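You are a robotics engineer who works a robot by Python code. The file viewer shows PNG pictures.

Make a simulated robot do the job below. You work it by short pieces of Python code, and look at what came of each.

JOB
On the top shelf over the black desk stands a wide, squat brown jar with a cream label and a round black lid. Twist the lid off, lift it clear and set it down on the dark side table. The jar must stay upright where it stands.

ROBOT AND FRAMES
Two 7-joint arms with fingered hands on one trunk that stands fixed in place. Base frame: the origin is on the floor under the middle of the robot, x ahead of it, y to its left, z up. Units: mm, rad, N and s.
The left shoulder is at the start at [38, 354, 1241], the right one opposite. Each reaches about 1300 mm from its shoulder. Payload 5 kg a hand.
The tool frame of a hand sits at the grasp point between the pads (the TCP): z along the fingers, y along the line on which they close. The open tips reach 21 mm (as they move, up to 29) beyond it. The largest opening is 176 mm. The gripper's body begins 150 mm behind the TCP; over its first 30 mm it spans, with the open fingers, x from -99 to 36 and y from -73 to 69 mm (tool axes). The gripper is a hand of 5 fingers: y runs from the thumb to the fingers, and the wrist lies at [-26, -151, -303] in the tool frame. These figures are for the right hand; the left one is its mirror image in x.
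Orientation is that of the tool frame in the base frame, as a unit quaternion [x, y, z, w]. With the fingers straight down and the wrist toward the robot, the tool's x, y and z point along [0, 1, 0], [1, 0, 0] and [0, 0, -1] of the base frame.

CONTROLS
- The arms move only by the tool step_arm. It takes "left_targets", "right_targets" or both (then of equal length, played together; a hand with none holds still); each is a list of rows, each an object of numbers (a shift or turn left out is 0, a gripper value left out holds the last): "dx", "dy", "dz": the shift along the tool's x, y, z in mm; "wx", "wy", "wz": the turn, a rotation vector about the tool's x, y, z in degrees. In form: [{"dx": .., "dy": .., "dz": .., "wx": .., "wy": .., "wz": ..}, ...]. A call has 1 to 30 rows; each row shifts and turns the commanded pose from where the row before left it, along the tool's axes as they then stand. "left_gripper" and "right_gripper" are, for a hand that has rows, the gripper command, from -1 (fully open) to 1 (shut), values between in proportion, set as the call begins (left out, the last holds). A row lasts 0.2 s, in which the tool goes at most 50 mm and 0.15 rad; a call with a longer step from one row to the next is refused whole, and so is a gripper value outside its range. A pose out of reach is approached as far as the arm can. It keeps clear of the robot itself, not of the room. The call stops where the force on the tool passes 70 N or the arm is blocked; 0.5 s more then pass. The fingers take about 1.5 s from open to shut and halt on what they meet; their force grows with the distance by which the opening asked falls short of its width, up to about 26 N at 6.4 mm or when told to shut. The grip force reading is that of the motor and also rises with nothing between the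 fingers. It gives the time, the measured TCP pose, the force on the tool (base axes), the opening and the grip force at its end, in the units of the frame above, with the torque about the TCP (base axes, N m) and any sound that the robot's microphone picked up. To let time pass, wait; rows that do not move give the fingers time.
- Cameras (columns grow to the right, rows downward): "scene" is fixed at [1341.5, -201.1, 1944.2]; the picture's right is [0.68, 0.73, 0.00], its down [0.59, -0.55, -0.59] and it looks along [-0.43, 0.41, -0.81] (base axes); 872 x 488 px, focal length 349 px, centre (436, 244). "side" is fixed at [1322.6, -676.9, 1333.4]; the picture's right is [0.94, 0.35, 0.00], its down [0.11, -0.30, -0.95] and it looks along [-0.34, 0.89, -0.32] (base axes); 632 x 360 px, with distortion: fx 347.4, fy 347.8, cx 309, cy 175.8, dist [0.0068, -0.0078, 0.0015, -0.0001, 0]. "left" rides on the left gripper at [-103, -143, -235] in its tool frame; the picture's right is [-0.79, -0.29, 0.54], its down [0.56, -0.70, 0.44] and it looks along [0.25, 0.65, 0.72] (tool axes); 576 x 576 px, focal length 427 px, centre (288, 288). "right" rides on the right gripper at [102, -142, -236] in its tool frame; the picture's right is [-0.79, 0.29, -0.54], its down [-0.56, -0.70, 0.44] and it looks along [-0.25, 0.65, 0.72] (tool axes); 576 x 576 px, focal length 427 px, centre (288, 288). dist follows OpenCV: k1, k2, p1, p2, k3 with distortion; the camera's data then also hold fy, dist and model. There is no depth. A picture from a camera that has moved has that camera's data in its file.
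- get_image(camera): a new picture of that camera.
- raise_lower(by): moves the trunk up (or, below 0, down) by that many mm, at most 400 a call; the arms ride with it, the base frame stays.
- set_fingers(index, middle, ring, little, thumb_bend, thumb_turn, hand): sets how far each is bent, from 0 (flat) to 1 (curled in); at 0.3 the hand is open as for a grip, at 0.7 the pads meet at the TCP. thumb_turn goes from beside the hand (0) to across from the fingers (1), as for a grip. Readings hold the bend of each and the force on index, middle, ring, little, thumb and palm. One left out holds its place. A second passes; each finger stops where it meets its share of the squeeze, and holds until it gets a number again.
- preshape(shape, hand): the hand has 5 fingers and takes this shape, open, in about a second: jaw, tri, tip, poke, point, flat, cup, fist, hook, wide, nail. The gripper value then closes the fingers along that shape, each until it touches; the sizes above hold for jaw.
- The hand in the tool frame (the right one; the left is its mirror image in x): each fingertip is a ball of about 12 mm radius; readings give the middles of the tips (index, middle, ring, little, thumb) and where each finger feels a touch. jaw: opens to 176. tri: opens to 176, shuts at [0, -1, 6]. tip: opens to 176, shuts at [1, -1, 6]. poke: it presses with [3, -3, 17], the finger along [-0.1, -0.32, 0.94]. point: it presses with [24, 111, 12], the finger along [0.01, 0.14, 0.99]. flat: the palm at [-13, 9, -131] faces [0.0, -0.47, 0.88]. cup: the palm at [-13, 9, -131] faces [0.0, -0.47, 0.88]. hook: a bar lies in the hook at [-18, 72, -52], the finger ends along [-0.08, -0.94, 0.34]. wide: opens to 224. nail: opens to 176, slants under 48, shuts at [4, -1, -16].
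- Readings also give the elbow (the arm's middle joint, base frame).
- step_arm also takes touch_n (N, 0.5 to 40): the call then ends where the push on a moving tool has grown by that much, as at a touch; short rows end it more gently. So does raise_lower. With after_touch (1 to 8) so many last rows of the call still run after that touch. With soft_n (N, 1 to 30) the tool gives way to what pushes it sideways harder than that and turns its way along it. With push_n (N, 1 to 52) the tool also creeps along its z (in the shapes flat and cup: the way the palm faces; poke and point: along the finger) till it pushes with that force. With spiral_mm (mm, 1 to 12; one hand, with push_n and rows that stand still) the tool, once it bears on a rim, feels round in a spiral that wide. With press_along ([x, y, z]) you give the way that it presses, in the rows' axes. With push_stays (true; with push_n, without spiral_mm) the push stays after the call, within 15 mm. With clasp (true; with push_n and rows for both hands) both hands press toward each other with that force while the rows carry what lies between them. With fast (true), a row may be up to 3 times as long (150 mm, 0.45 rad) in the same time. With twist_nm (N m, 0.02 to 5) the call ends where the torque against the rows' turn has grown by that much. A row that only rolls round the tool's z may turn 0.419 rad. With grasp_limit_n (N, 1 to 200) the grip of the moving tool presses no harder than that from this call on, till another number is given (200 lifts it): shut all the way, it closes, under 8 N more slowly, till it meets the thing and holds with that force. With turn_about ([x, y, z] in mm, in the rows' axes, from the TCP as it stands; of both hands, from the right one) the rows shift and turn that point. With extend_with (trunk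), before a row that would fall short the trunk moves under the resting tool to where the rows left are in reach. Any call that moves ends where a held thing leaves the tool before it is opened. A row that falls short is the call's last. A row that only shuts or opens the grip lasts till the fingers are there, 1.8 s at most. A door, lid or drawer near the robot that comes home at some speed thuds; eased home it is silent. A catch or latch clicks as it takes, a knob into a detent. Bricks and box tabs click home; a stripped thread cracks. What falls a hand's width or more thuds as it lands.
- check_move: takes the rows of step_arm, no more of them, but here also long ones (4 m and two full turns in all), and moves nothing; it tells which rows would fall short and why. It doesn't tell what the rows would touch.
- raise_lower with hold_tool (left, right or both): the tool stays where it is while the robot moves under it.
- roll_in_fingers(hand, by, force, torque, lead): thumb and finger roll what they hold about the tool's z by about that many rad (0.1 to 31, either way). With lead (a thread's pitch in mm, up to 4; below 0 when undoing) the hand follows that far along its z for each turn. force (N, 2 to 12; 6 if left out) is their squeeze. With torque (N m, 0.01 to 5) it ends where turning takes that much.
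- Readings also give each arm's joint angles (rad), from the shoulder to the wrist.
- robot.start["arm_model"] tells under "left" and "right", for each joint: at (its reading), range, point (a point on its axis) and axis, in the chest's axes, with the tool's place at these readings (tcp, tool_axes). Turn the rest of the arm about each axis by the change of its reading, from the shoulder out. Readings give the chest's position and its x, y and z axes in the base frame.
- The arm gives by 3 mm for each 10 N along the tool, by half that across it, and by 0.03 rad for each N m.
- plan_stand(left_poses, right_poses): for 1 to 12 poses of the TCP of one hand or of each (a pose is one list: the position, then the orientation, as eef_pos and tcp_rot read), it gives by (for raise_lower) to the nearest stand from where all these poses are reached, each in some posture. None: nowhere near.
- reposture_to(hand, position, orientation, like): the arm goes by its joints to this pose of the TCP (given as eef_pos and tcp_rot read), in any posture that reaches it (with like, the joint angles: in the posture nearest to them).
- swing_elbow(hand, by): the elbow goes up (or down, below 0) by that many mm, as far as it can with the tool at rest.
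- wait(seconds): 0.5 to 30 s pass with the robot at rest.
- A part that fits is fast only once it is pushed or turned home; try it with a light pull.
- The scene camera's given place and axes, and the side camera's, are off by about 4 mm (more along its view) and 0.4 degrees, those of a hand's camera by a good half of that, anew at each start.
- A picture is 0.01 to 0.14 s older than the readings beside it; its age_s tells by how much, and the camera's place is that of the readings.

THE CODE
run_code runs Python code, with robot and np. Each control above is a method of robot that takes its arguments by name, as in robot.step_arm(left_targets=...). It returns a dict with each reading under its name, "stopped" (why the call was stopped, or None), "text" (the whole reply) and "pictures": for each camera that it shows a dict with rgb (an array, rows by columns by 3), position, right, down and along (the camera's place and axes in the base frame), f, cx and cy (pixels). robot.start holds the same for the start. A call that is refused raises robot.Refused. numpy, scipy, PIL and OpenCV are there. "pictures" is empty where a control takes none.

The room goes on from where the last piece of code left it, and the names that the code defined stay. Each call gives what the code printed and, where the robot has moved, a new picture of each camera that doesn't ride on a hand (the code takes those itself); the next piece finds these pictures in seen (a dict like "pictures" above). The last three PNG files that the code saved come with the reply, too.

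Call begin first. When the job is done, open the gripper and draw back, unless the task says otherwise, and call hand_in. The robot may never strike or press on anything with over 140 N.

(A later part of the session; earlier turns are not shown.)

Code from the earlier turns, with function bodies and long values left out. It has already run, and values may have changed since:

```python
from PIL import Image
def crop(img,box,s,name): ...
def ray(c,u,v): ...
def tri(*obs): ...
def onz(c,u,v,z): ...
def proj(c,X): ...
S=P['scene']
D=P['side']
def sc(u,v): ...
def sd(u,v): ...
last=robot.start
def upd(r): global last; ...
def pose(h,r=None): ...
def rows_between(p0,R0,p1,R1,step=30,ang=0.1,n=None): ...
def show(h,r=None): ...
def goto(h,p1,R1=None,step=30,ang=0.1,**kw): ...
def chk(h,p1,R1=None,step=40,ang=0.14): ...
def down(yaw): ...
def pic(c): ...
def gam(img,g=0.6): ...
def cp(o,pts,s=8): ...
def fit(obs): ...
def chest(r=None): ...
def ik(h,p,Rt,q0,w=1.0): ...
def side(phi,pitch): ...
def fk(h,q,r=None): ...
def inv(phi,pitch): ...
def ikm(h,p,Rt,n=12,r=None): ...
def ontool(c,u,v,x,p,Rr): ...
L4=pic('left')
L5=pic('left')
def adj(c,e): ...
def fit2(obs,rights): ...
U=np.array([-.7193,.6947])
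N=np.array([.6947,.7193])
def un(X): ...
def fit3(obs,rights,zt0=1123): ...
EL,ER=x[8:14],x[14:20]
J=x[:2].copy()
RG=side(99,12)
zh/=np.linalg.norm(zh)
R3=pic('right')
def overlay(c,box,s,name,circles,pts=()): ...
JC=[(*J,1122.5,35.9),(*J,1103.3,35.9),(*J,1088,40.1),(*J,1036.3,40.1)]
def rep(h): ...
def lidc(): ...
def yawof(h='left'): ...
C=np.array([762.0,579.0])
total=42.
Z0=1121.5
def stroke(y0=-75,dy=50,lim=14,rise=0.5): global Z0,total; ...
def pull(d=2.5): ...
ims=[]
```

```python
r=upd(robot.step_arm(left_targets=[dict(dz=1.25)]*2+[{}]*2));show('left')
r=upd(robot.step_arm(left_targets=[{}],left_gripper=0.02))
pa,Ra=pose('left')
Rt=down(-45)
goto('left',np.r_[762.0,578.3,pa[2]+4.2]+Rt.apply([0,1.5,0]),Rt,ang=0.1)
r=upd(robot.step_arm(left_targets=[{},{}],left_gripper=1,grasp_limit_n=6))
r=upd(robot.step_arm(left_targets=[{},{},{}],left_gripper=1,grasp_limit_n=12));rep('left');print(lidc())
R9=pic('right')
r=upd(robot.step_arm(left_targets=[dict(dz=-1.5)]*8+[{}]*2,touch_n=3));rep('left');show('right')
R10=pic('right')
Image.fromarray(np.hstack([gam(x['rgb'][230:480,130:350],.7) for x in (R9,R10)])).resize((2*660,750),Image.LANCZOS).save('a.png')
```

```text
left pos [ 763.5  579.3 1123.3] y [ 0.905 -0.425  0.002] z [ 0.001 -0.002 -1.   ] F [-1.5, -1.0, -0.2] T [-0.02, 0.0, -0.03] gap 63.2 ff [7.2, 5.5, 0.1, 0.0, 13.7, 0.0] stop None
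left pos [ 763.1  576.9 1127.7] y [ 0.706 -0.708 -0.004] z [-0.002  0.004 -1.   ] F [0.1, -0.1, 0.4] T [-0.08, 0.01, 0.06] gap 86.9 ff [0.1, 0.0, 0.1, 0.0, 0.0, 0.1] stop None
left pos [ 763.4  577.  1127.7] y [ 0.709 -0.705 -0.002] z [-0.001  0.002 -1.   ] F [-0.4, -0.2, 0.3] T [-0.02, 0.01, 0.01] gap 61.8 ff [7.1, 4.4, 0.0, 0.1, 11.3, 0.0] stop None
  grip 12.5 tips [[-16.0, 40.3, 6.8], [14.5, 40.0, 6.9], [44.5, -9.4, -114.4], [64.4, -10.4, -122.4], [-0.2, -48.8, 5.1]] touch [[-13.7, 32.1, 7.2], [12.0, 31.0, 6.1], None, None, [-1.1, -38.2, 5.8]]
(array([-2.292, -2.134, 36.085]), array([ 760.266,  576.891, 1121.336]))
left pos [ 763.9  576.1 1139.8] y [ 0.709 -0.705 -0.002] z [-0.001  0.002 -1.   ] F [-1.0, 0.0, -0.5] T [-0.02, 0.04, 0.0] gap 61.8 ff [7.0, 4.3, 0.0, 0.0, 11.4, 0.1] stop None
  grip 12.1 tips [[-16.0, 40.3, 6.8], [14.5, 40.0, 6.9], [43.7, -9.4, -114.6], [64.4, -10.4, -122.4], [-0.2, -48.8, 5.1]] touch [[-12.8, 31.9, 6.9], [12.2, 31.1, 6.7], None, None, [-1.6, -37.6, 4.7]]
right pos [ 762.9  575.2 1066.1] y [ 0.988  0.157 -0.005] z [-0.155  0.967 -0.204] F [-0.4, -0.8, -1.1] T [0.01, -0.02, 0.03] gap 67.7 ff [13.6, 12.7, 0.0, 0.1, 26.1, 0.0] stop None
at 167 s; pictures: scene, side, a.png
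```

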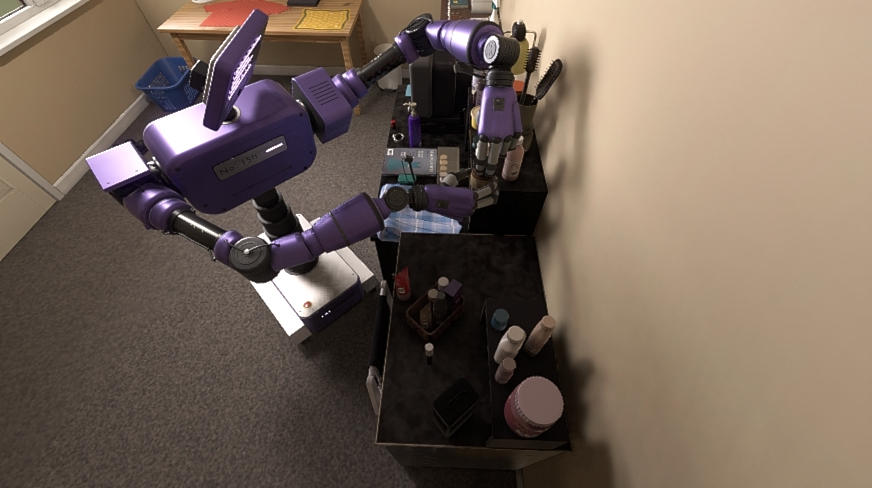

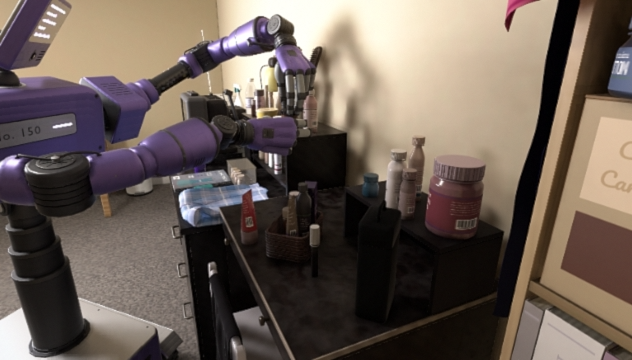

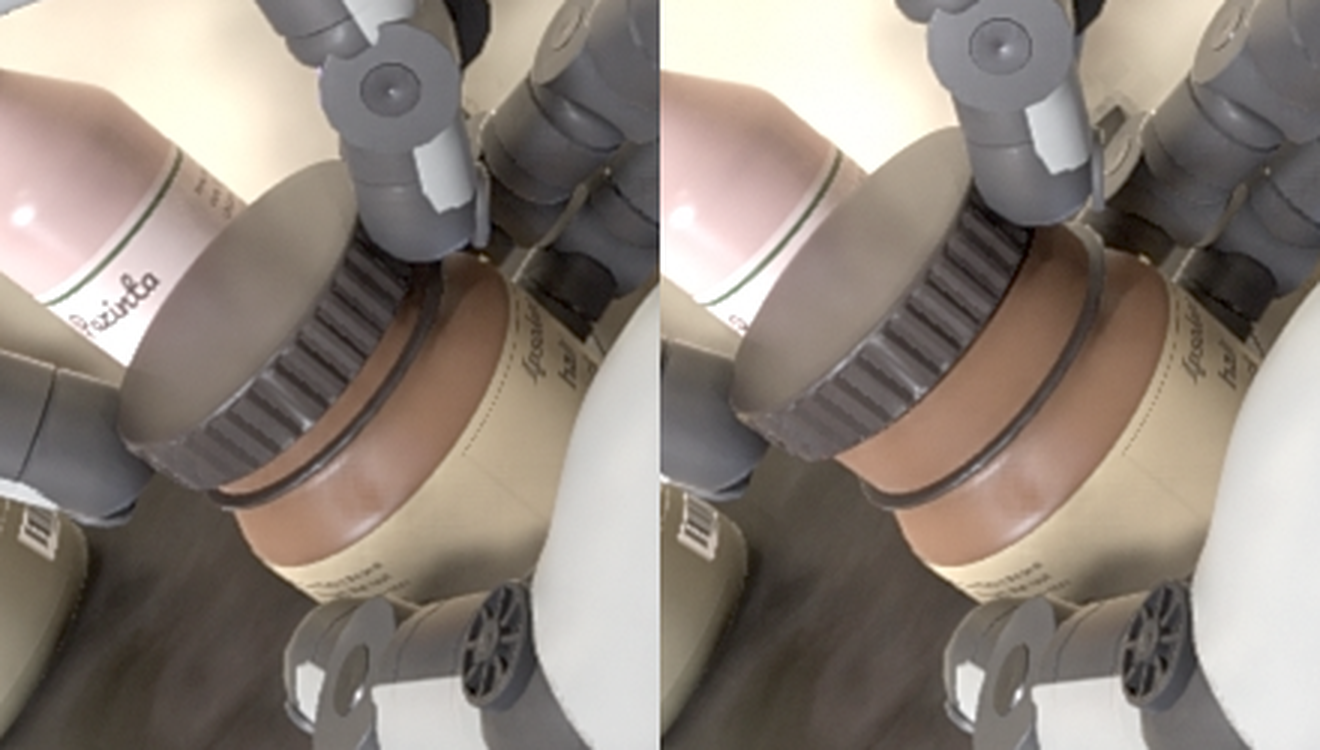

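```python
r=upd(robot.step_arm(left_targets=[dict(dz=-3)]*5,touch_n=3));show('left')
goto('left',[745,590,1265],down(-45),step=12);rep('left')
r=upd(robot.wait(seconds=0.6));rep('right')
R11=pic('right');L13=pic('left')
r=upd(robot.step_arm(right_targets=[{},{},{}],right_gripper=1,grasp_limit_n=4));rep('right')
r=upd(robot.step_arm(right_targets=[{}],right_gripper=-0.3));rep('right')
r=upd(robot.wait(seconds=1))
R12=pic('right');L14=pic('left')
overlay(adj(R11,ER),(100,220,380,530),3,'a.png',JC[2:])
overlay(adj(R12,ER),(100,220,380,530),3,'b.png',JC[2:])
overlay(adj(L14,EL),(200,250,520,576),3,'c.png',JC[2:])
```

```text
left pos [ 762.9  576.4 1155.7] y [ 0.709 -0.705 -0.002] z [-0.001  0.002 -1.   ] F [-0.4, -0.6, -0.3] T [0.04, -0.02, 0.07] gap 62.0 ff [7.9, 4.5, 0.0, 0.0, 11.9, 0.0] stop None
left pos [ 745.3  590.3 1263.8] y [ 0.709 -0.705  0.001] z [ 0.002  0.001 -1.   ] F [0.4, 0.6, 1.6] T [-0.07, 0.05, 0.0] gap 62.0 ff [7.9, 4.6, 0.0, 0.0, 12.0, 0.0] stop None
left pos [ 745.3  590.3 1263.8] y [ 0.709 -0.705  0.001] z [ 0.002  0.001 -1.   ] F [0.4, 0.6, 1.6] T [-0.07, 0.05, 0.0] gap 62.0 ff [7.9, 4.6, 0.0, 0.0, 12.0, 0.0] stop None
  grip 11.6 tips [[-14.0, 40.9, 6.8], [14.5, 40.0, 6.9], [44.3, -8.1, -115.1], [64.4, -10.4, -122.4], [0.0, -50.9, 5.5]] touch [[-12.8, 31.4, 7.3], [12.0, 30.6, 5.9], None, None, [-1.1, -38.1, 5.4]]
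right pos [ 762.9  575.2 1066.3] y [ 0.988  0.156 -0.006] z [-0.154  0.967 -0.201] F [0.5, -0.2, -0.4] T [0.0, -0.05, 0.01] gap 67.2 ff [12.8, 12.5, 0.1, 0.1, 25.2, 0.1] stop None
  grip 26.0 tips [[15.0, 45.4, 6.5], [-15.0, 45.5, 7.6], [-43.8, -8.3, -114.0], [-64.3, -10.1, -122.3], [1.9, -50.5, 5.1]] touch [[14.3, 36.9, 5.8], [-15.0, 36.7, 6.5], None, None, [0.5, -39.5, 5.8]]
right pos [ 763.   575.1 1066.4] y [ 0.988  0.156 -0.006] z [-0.154  0.967 -0.201] F [0.8, -1.1, 0.2] T [-0.03, -0.01, 0.03] gap 69.8 ff [3.6, 3.8, 0.1, 0.1, 7.3, 0.0] stop None
  grip 5.0 tips [[15.0, 45.4, 6.5], [-15.3, 47.0, 6.7], [-44.5, -8.4, -115.5], [-65.2, -9.9, -123.3], [0.3, -51.2, 4.9]] touch [[15.5, 35.9, 5.5], [-15.4, 37.1, 6.6], None, None, [0.7, -40.4, 6.1]]
right pos [ 762.8  575.2 1066.4] y [ 0.988  0.156 -0.006] z [-0.154  0.967 -0.201] F [0.3, 0.3, -0.8] T [0.02, -0.03, 0.0] gap 114.7 ff [0.0, 0.1, 0.1, 0.0, 0.1, 0.1] stop None
  grip 0.2 tips [[16.7, 69.5, 7.0], [-14.9, 69.1, 7.3], [-44.1, -12.1, -98.1], [-64.2, -13.9, -109.2], [-0.1, -72.1, 5.3]] touch None
at 175 s; pictures: scene, side, a.png, b.png, c.png
```

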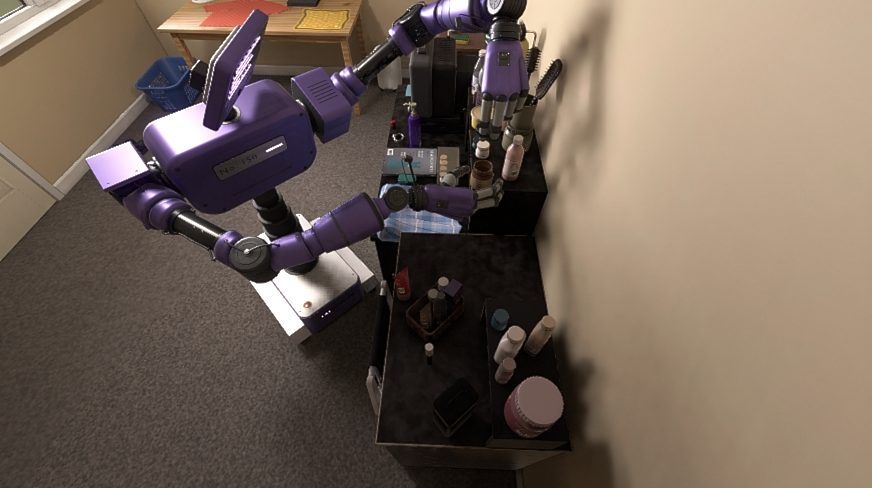

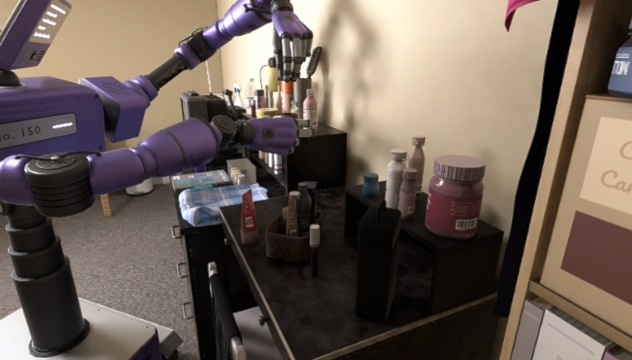

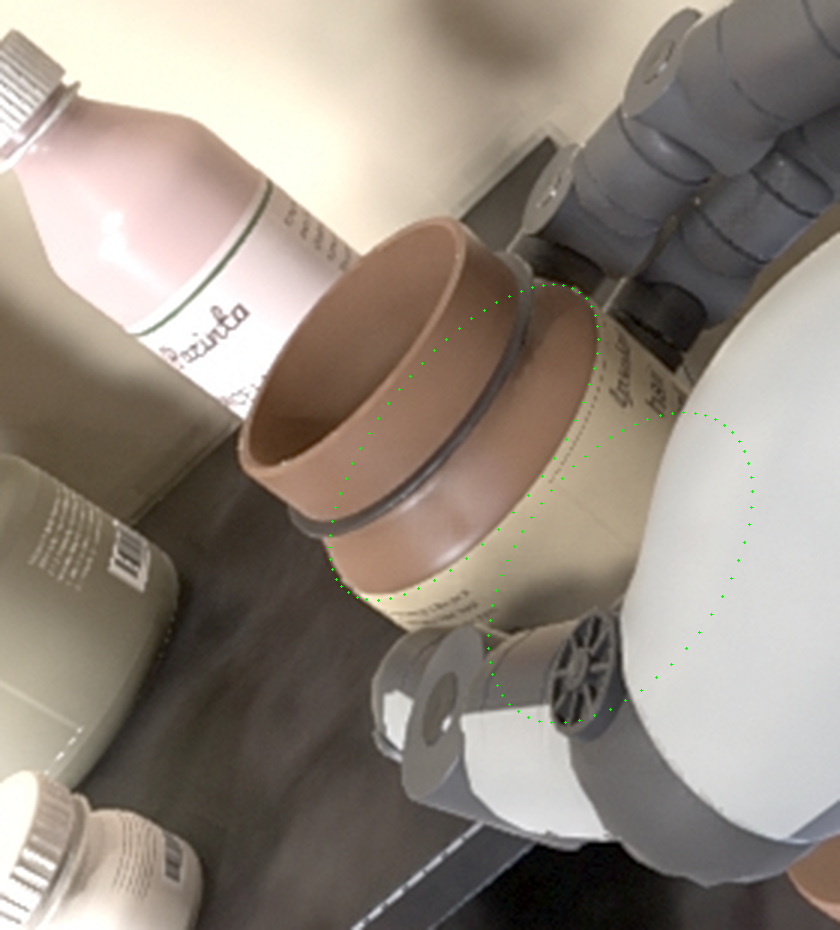

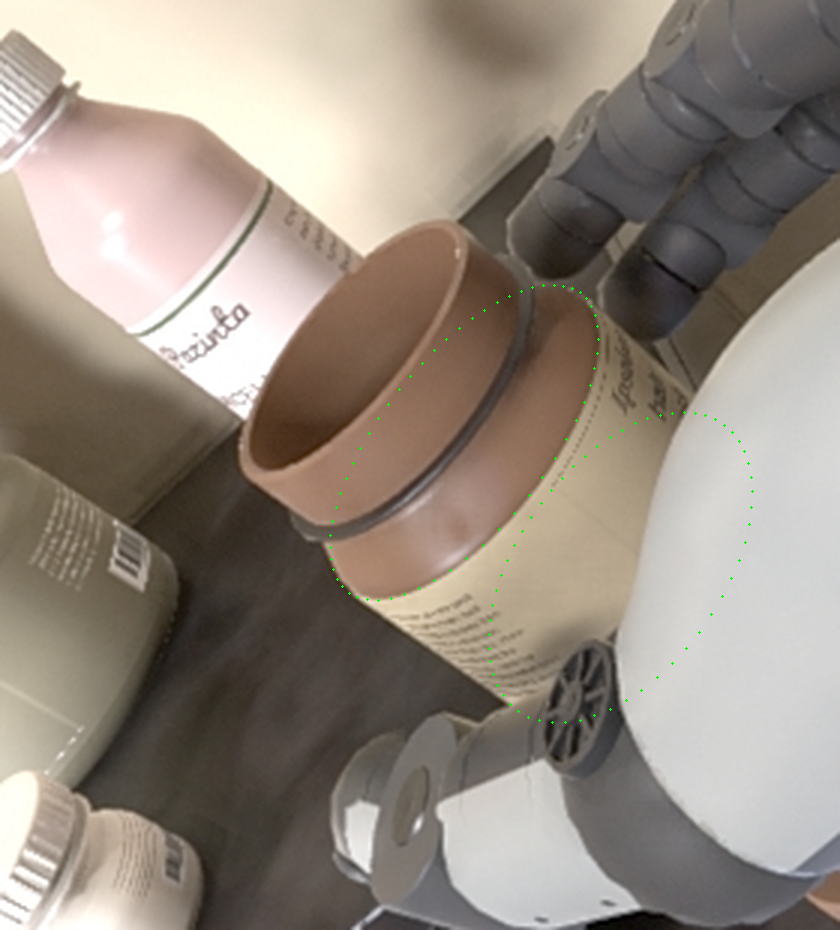

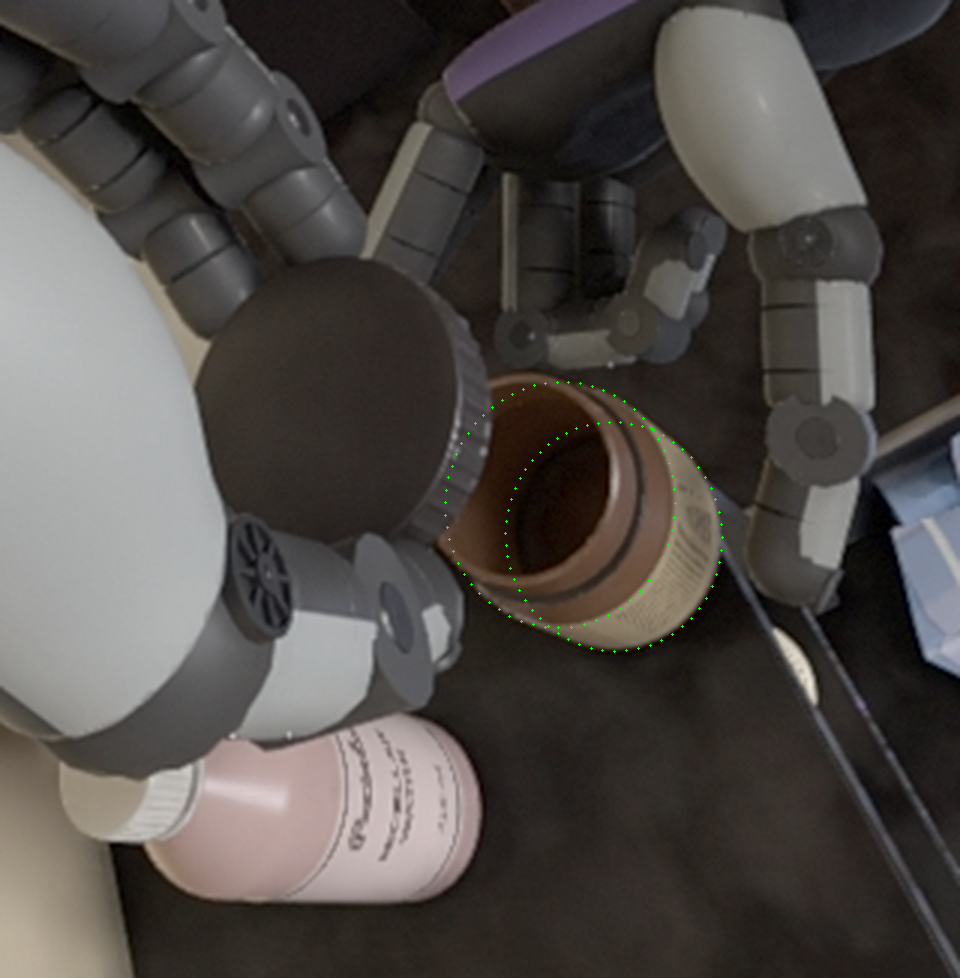

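```python
p,_=pose('right')
goto('right',p-zh*70+[0,0,6],RG,step=7,touch_n=4)
goto('right',p-zh*150+[0,0,30],RG,step=20)
goto('right',[770,300,1220],side(95,15),step=25)
print('corner',tri((adj(L4,EL),566,294),sc(124,850),sd(238,710)))
print('riser top corner',tri((adj(R3,ER),1079-576,133),(S,360+503/4-.5,210+354/4-.5),sd(742,630)))
for nm,uv in [('front-left',(401,233)),('wall-left',(534,235)),('front-right',(376,443)),('wall-right',(571,450)),('basket a',(440,283)),('basket b',(463,305)),('tube',(403,295)),('riser foot',(481,318)),('c1',(480,262)),('c2',(460,258)),('c3',(490,270))]:
    X=onz(S,*uv,813);print(nm,X,un(X))
print('purple box',tri((S,360+378/4,210+305/4),(adj(L5,EL),1050-576,165)))
print('white cap',tri((S,360+333/4,210+283/4),(adj(L5,EL),1075-576,197)))
print('tube top',tri((S,360+190/4,210+230/4),sd(362,638)))
for yaw in [0,20,45]:
    q,e=ik('left',np.array([800,380,835.]),down(yaw),np.array(last['left_joint angles']));pts=fk('left',q)[2];print(yaw,q,e,pts[3],pts[5],un(pts[3]),un(pts[5]))
```

```text
right pos [ 772.8  506.1 1071.2] y [ 0.988  0.157 -0.002] z [-0.154  0.966 -0.208] F [-0.5, 0.1, -0.3] T [0.04, 0.01, 0.07] gap 114.7 ff [0.0, 0.1, 0.1, 0.0, 0.0, 0.0] stop None
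right pos [ 786.6  428.4 1096.6] y [0.988 0.155 0.005] z [-0.15   0.965 -0.214] F [-0.6, 1.3, 0.2] T [-0.02, -0.01, 0.09] gap 114.7 ff [0.0, 0.1, 0.1, 0.1, 0.1, 0.1] stop None
right pos [ 771.1  298.7 1220.7] y [0.996 0.094 0.001] z [-0.09   0.962 -0.259] F [-0.2, -0.2, 0.8] T [-0.02, -0.03, 0.03] gap 114.8 ff [0.1, 0.0, 0.1, 0.0, 0.0, 0.1] stop None
corner (array([580.895, 317.074, 799.61 ]), [3.7, 7.4, 6.3])
riser top corner (array([1075.467,  302.545,  982.328]), [67.1, 45.7, 26.0])
front-left [595.933 301.2   813.   ] [ -74.088 -314.054]
wall-left [977.17 692.06 813.  ] [-76.782 231.937]
front-right [1129.423 -235.297  813.   ] [-830.532 -329.342]
wall-right [1517.589  153.07   813.   ] [-839.941  219.669]
basket a [876.857 255.518 813.   ] [-307.892 -151.756]
basket b [998.108 253.294 813.   ] [-396.653  -69.123]
tube [821.077 123.082 813.   ] [-359.773 -285.768]
riser foot [1075.691  263.25   813.   ] [-445.542   -8.064]
c1 [915.357 432.867 813.   ] [-212.38     2.557]
c2 [849.206 389.704 813.   ] [-194.784  -74.445]
c3 [966.185 433.72  813.   ] [-248.349   38.48 ]
purple box (array([980.622, 211.218, 976.185]), [4.9, 4.9])
white cap (array([930.205, 220.739, 936.882]), [1.9, 1.9])
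tube top (array([822.693, 155.227, 966.917]), [1.1, 1.1])
0 [-0.9    2.206  0.972  2.014  1.134 -0.993  1.235] 0.020420571261226993 [ 344.495  738.242 1261.523] [ 629.863  393.941 1144.483] [ 410.384 -174.365] [ -34.067 -223.775]
20 [-0.894  2.331  0.96   2.003  1.119 -1.208  1.635] 0.01949298748844755 [ 382.88   695.461 1285.612] [ 635.358  334.886 1144.479] [ 353.054 -178.471] [ -79.045 -262.436]
45 [-0.878  2.516  0.915  1.896  1.274 -1.405  2.027] 0.018507740166429226 [ 428.649  623.375 1318.485] [ 669.851  269.512 1144.472] [ 270.055 -198.527] [-149.271 -285.497]
at 183 s; pictures: scene, side
```

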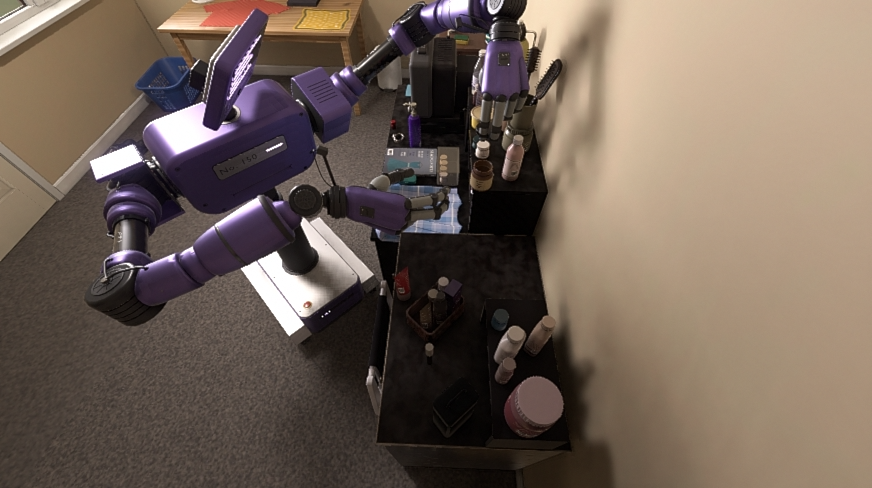

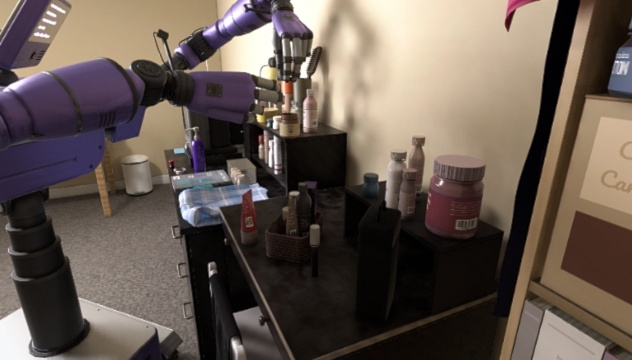

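```python
print(chk('right',[740,-120,1270],side(75,25)))
goto('right',[740,-120,1270],side(75,25),step=30);print(last['right_elbow'])
PL=J-175*U-150*N;print(PL)
print(chk('left',[*PL,1260],down(25)))
goto('left',[740,480,1270],down(-15),step=20,ang=0.08)
goto('left',[*PL,1230],down(25),step=20,ang=0.08);rep('left')
print(chk('left',[*PL,815],down(25)))
L15=pic('left')
overlay(adj(L15,EL),(0,0,576,576),1,'a.png',[(*PL,805,36)])
```

```text
every row is in reach
right fingertips at the last pose, as now bent (base frame): [[808.0, -125.0, 1281.0], [804.0, -138.0, 1253.0], [697.0, -219.0, 1271.0], [691.0, -237.0, 1257.0], [670.0, -97.0, 1268.0]]
right pos [ 737.9 -120.  1269.7] y [ 0.966 -0.26  -0.005] z [ 0.234  0.876 -0.421] F [0.2, 0.5, -0.3] T [-0.01, -0.02, -0.02] gap 114.8 ff [0.1, 0.0, 0.1, 0.0, 0.1, 0.0] stop None
[315.7, -759.9, 1248.3]
[782.488 349.101]
every row is in reach
left fingertips at the last pose, as now bent (base frame): [[826.0, 352.0, 1255.0], [813.0, 379.0, 1253.0], [757.0, 385.0, 1376.0], [746.0, 404.0, 1384.0], [737.0, 328.0, 1255.0]]
left pos [ 739.8  480.1 1270.6] y [ 0.967 -0.257  0.002] z [ 0.004  0.005 -1.   ] F [0.7, 0.1, 0.3] T [0.03, 0.04, -0.03] gap 59.3 ff [8.4, 3.3, 0.0, 0.0, 11.5, 0.0] stop None
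left pos [ 781.6  349.4 1232.8] y [ 0.906  0.423 -0.001] z [ 0.004 -0.009 -1.   ] F [-0.5, 1.0, -0.1] T [-0.1, -0.05, -0.04] gap 59.3 ff [8.5, 3.3, 0.1, 0.1, 11.4, 0.0] stop None
left pos [ 781.6  349.4 1232.8] y [ 0.906  0.423 -0.001] z [ 0.004 -0.009 -1.   ] F [-0.5, 1.0, -0.1] T [-0.1, -0.05, -0.04] gap 59.3 ff [8.5, 3.3, 0.1, 0.1, 11.4, 0.0] stop None
  grip 12.5 tips [[-14.0, 40.9, 6.8], [15.5, 40.2, 8.0], [44.3, -8.1, -115.1], [64.4, -10.4, -122.4], [0.4, -49.7, 5.9]] touch [[-13.1, 30.5, 7.1], [11.4, 29.7, 6.1], None, None, [-1.1, -39.3, 6.4]]
every row is in reach
left fingertips at the last pose, as now bent (base frame): [[825.0, 352.0, 806.0], [812.0, 379.0, 805.0], [756.0, 385.0, 928.0], [746.0, 403.0, 936.0], [736.0, 328.0, 807.0]]
at 191 s; pictures: scene, side, a.png
```

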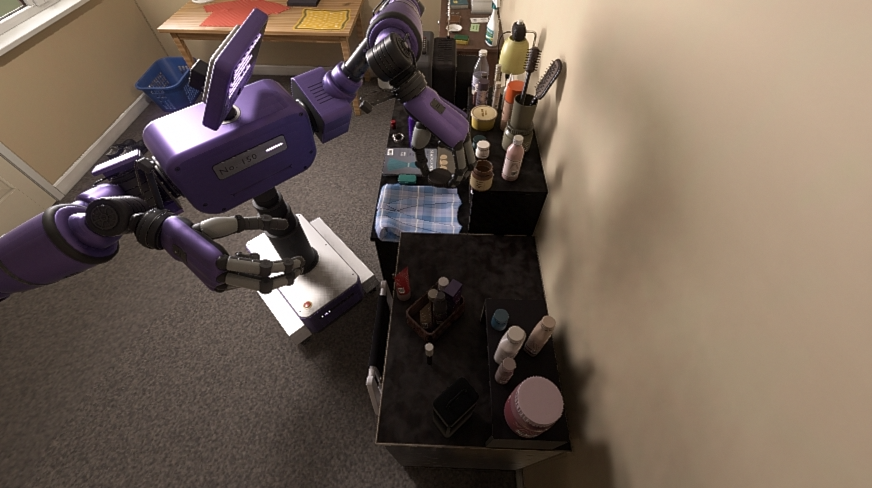

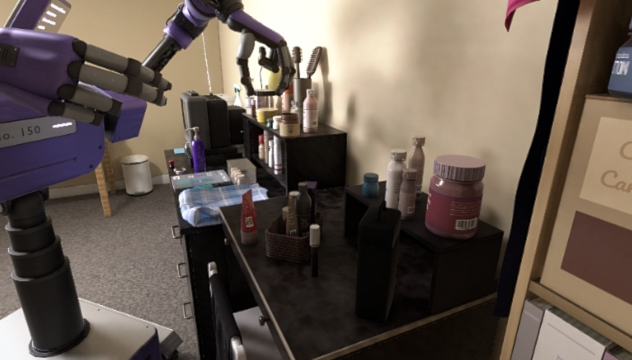

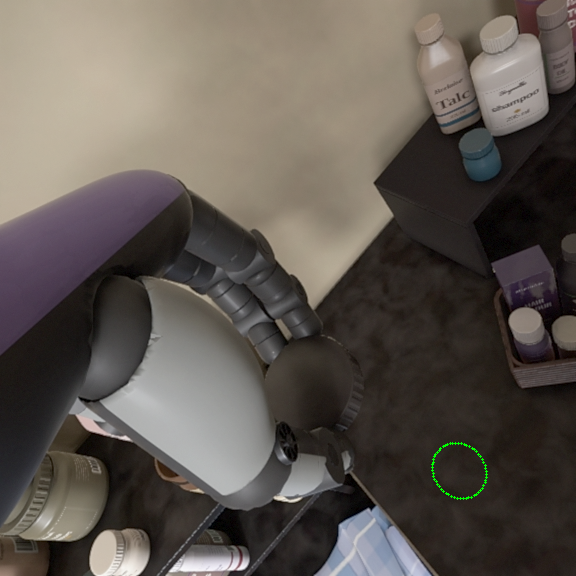

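```python
goto('left',[*PL,1020],down(25),step=20);print(last['left_elbow'],un(np.array(last['left_elbow'])))
goto('left',[*PL,880],down(25),step=12);print(last['left_elbow'],un(np.array(last['left_elbow'])));rep('left')
L16=pic('left')
overlay(adj(L16,EL),(0,0,576,576),1,'a.png',[(*PL,805,36)])
```

```text
left pos [ 783.4  348.9 1017.5] y [ 0.908  0.42  -0.005] z [-0.006  0.002 -1.   ] F [0.6, 0.7, 0.3] T [-0.02, -0.02, 0.03] gap 59.8 ff [8.0, 4.5, 0.1, 0.0, 12.1, 0.1] stop None
[328.0, 659.8, 1409.7] [ 367.755 -242.247]
left pos [782.7 348.9 880. ] y [0.908 0.419 0.001] z [ 0.002 -0.001 -1.   ] F [1.0, 0.4, 0.4] T [-0.03, 0.0, -0.01] gap 59.8 ff [7.9, 4.5, 0.0, 0.0, 12.0, 0.0] stop None
[372.9, 670.8, 1341.6] [ 343.101 -203.143]
left pos [782.7 348.9 880. ] y [0.908 0.419 0.001] z [ 0.002 -0.001 -1.   ] F [1.0, 0.4, 0.4] T [-0.03, 0.0, -0.01] gap 59.8 ff [7.9, 4.5, 0.0, 0.0, 12.0, 0.0] stop None
  grip 12.2 tips [[-14.0, 40.9, 6.8], [14.9, 39.4, 7.7], [44.3, -8.1, -115.1], [64.4, -10.4, -122.4], [0.4, -49.7, 5.9]] touch [[-12.9, 31.2, 7.3], [12.3, 30.3, 5.1], None, None, [-1.2, -39.8, 5.8]]
at 197 s; pictures: scene, side, a.png
```

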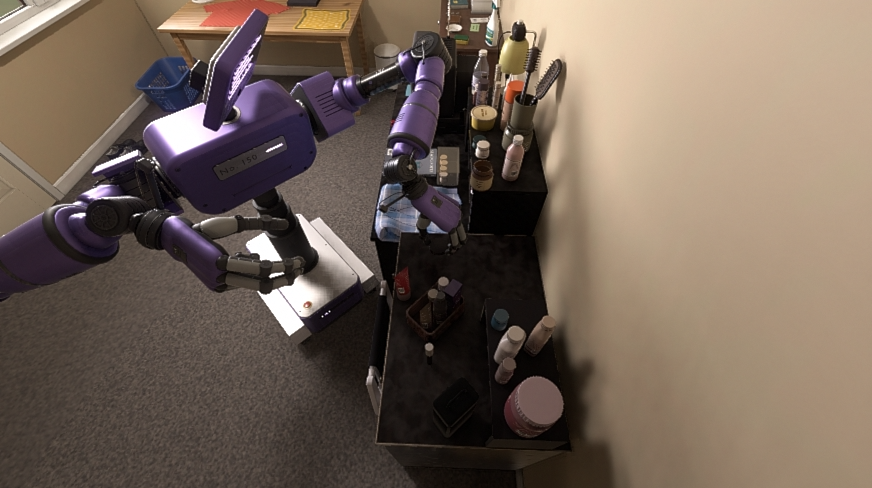

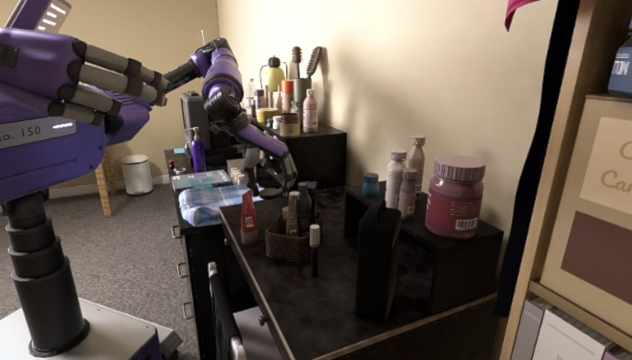

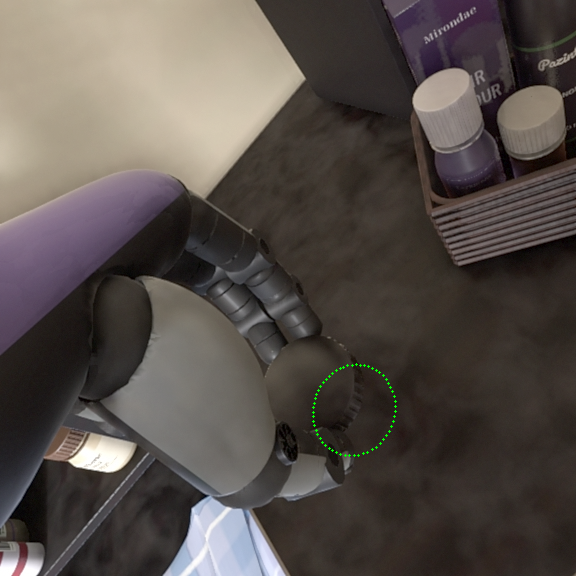

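```python
r=upd(robot.step_arm(left_targets=[dict(dz=4)]*8,touch_n=3));show('left')
if not r['stopped']:
    r=upd(robot.step_arm(left_targets=[dict(dz=1.5)]*30,touch_n=2.5));rep('left')
r=upd(robot.wait(seconds=0.5));rep('left')
L17=pic('left');crop(gam(L17['rgb']),(220,280,420,520),4,'a.png')
```

```text
left pos [781.6 348.5 849.6] y [0.908 0.419 0.001] z [ 0.002 -0.001 -1.   ] F [-0.1, -0.1, -0.6] T [0.02, 0.01, -0.01] gap 59.9 ff [8.2, 3.6, 0.0, 0.1, 11.5, 0.1] stop None
left pos [782.5 347.8 822.4] y [0.908 0.419 0.001] z [ 0.002 -0.001 -1.   ] F [-0.4, 0.1, 0.6] T [-0.04, -0.03, 0.01] gap 60.4 ff [8.5, 3.0, 0.0, 0.1, 11.8, 0.0] stop stopped in row 20 (left hand): the force on the tool changed by as much as was asked; the commanded pose now lies on the row's line, as far along as the tool got
  grip 12.2 tips [[-14.0, 40.9, 6.8], [16.3, 38.9, 6.4], [44.3, -8.1, -115.1], [64.4, -10.4, -122.4], [-0.3, -49.6, 6.2]] touch [[-13.7, 31.5, 7.2], [12.6, 30.2, 6.5], None, None, [-1.2, -39.2, 6.5]]
left pos [782.6 347.7 822.3] y [0.908 0.419 0.001] z [ 0.002 -0.001 -1.   ] F [0.0, 1.0, 0.1] T [-0.03, 0.02, 0.03] gap 60.0 ff [8.2, 4.4, 0.1, 0.0, 12.5, 0.0] stop None
  grip 12.5 tips [[-14.0, 40.9, 6.8], [14.4, 39.8, 7.2], [44.3, -8.1, -115.1], [64.4, -10.4, -122.4], [1.3, -50.0, 5.9]] touch [[-13.5, 31.4, 7.1], [11.5, 30.5, 6.3], None, None, [0.5, -39.3, 5.0]]
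at 205 s; pictures: scene, side, a.png
```

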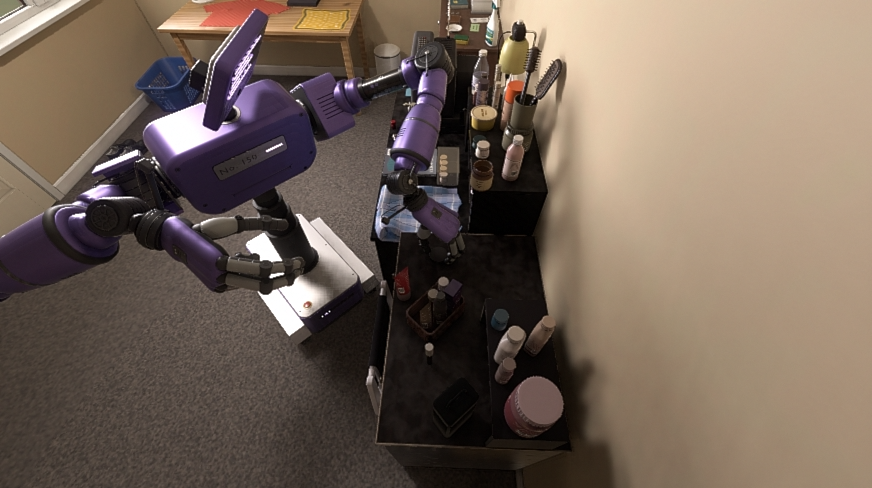

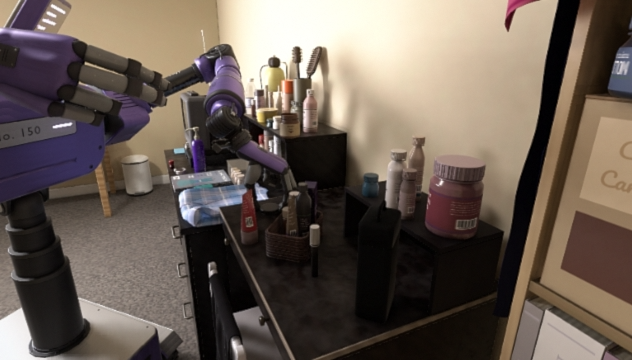

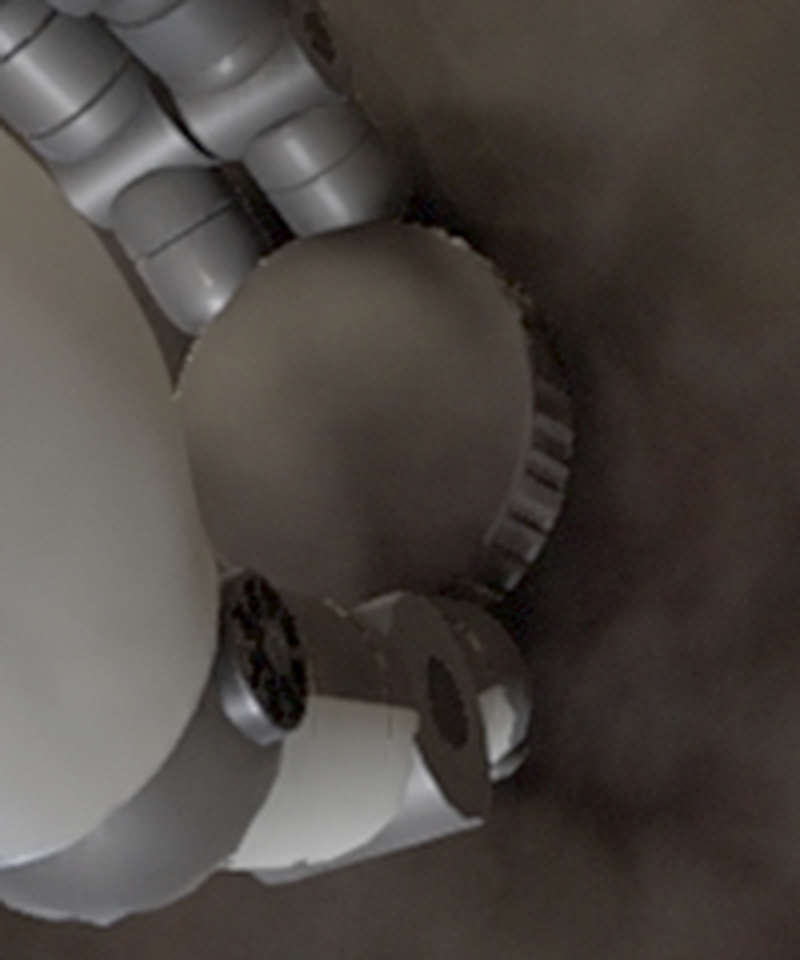

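```python
r=upd(robot.step_arm(left_targets=[{},{},{}],left_gripper=1,grasp_limit_n=2));rep('left')
r=upd(robot.step_arm(left_targets=[{}],left_gripper=0.1));rep('left')
r=upd(robot.step_arm(left_targets=[dict(dz=-2)]*2,left_gripper=-0.1));print(r['text'][-300:])
r=upd(robot.step_arm(left_targets=[dict(dz=-5)]*6));rep('left')
goto('left',[*PL,960],down(25),step=15)
L18=pic('left')
overlay(adj(L18,EL),(250,300,500,550),3,'a.png',[(*PL,816,36),(*PL,800,36)])
```

```text
left pos [782.5 347.7 822.2] y [0.908 0.419 0.001] z [ 0.002 -0.001 -1.   ] F [-0.1, 0.4, 0.4] T [0.0, -0.02, 0.0] gap 62.5 ff [3.3, 1.0, 0.1, 0.1, 3.4, 0.1] stop None
  grip 2.7 tips [[-15.9, 40.6, 7.3], [15.6, 41.2, 7.0], [43.6, -10.5, -109.6], [64.3, -11.7, -119.4], [-0.7, -51.4, 4.8]] touch [[-14.4, 33.1, 9.8], [11.6, 30.3, 5.8], None, None, [-0.7, -38.8, 4.7]]
left pos [782.5 347.7 822.3] y [0.908 0.419 0.001] z [ 0.002 -0.001 -1.   ] F [-0.1, -0.5, -0.2] T [0.05, -0.03, 0.0] gap 78.8 ff [0.1, 0.1, 0.1, 0.1, 0.2, 0.1] stop None
  grip 0.1 tips [[-15.2, 52.0, 7.1], [15.2, 52.3, 8.0], [43.7, -12.1, -97.0], [63.1, -13.9, -109.5], [0.0, -53.6, 6.3]] touch None
5, -1.464, 2.175, -1.909, 0.848, -1.004]
right_elbow: [316.6, -760.3, 1247.2]
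left joints allow a turn about the tool's z of: [2.793, -0.873]
trunk travel left (down, up): [-280.0, 521.0]
chest position: [54.7, 1.1, 1120.1]
chest axes: [[0.9862, 0.0, -0.1653], [0.0, 1.0, 0.0], [0.1653, 0.0, 0.9862]]
left pos [782.7 348.9 855.8] y [0.908 0.419 0.001] z [ 0.002 -0.001 -1.   ] F [-0.6, 0.5, 0.0] T [0.02, 0.0, 0.01] gap 93.8 ff [0.1, 0.1, 0.1, 0.0, 0.0, 0.1] stop None
  grip 0.0 tips [[-14.7, 61.4, 7.2], [15.2, 60.5, 6.5], [43.7, -12.1, -97.0], [64.3, -14.7, -108.2], [0.5, -62.7, 5.7]] touch None
left pos [781.4 347.3 960.6] y [0.904 0.428 0.   ] z [ 0.  0. -1.] F [-0.6, 0.3, 0.2] T [0.03, -0.01, 0.01] gap 93.8 ff [0.0, 0.0, 0.0, 0.0, 0.1, 0.0] stop None
at 211 s; pictures: scene, side, a.png
```

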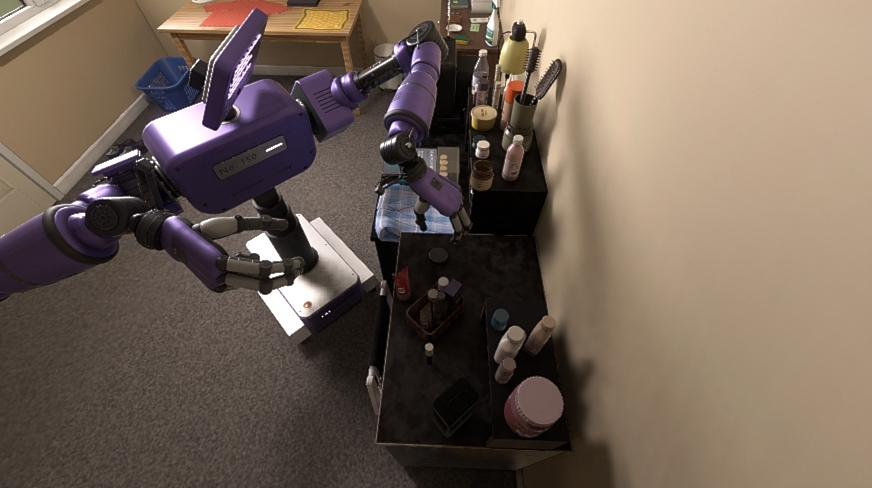

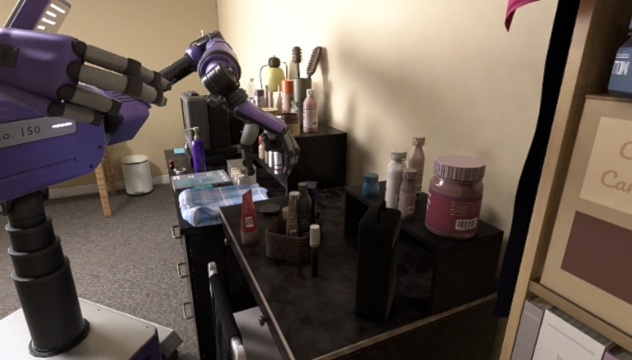

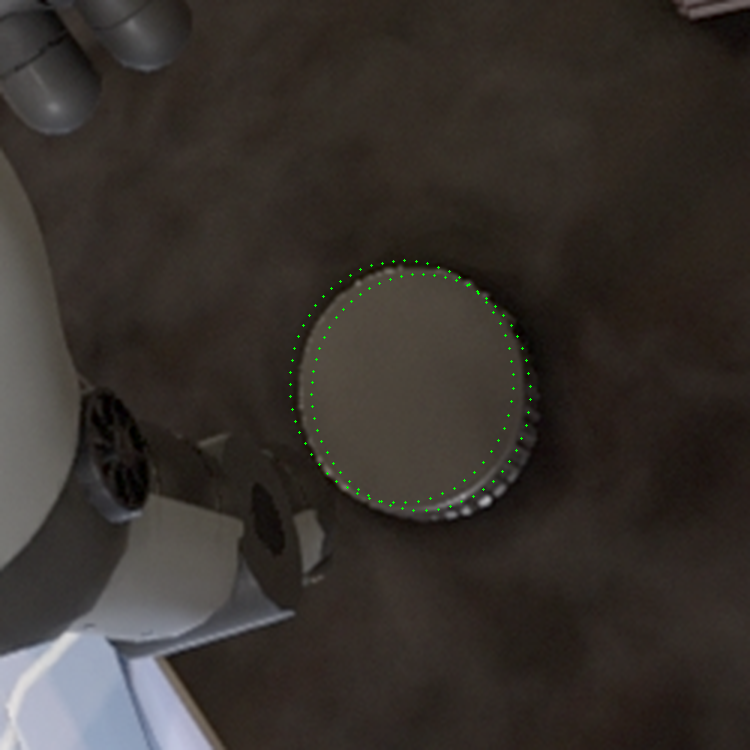

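```python
goto('left',[760,340,1280],down(20),step=25)
goto('left',[590,520,1340],down(-10),step=25,left_gripper=-1)
r=upd(robot.step_arm(right_targets=[{}],right_gripper=-1))
r=upd(robot.wait(seconds=2));show('left');show('right')
S2=pic('scene');D2=pic('side');L19=pic('left')
def pair(a,b,box,s,name):
    ims=[np.array(Image.fromarray(gam(x['rgb'],.7)).crop(box).resize(((box[2]-box[0])*s,(box[3]-box[1])*s),Image.LANCZOS)) for x in (a,b)]
    Image.fromarray(np.hstack(ims)).save(name)
pair(S,S2,(365,40,585,460),3,'a.png');pair(D,D2,(165,40,345,280),4,'b.png')
overlay(adj(L19,EL),(0,0,576,576),2,'c.png',JC[2:])
```

```text
left pos [ 760.5  342.5 1280. ] y [ 0.94   0.341 -0.007] z [-0.007  0.    -1.   ] F [-0.5, -0.1, -0.4] T [0.05, -0.01, 0.01] gap 97.0 ff [0.0, 0.0, 0.0, 0.0, 0.0, 0.0] stop None
left pos [ 591.   517.8 1337.9] y [ 0.985 -0.172  0.01 ] z [ 0.009 -0.008 -1.   ] F [0.6, -0.5, -0.2] T [0.04, 0.1, 0.04] gap 172.9 ff [0.1, 0.1, 0.0, 0.0, 0.0, 0.1] stop None
left pos [ 590.8  518.2 1337.7] y [ 0.985 -0.17   0.007] z [ 0.007 -0.005 -1.   ] F [-0.4, -0.1, -0.1] T [0.01, 0.01, -0.01] gap 172.9 ff [0.1, 0.0, 0.0, 0.0, 0.0, 0.0] stop None
right pos [ 738.3 -121.6 1270.5] y [ 0.964 -0.264 -0.006] z [ 0.237  0.875 -0.422] F [-0.9, 0.6, -0.9] T [0.0, -0.02, -0.02] gap 166.7 ff [0.0, 0.0, 0.0, 0.0, 0.1, 0.0] stop None
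at 225 s; pictures: scene, side, a.png, b.png, c.png
```

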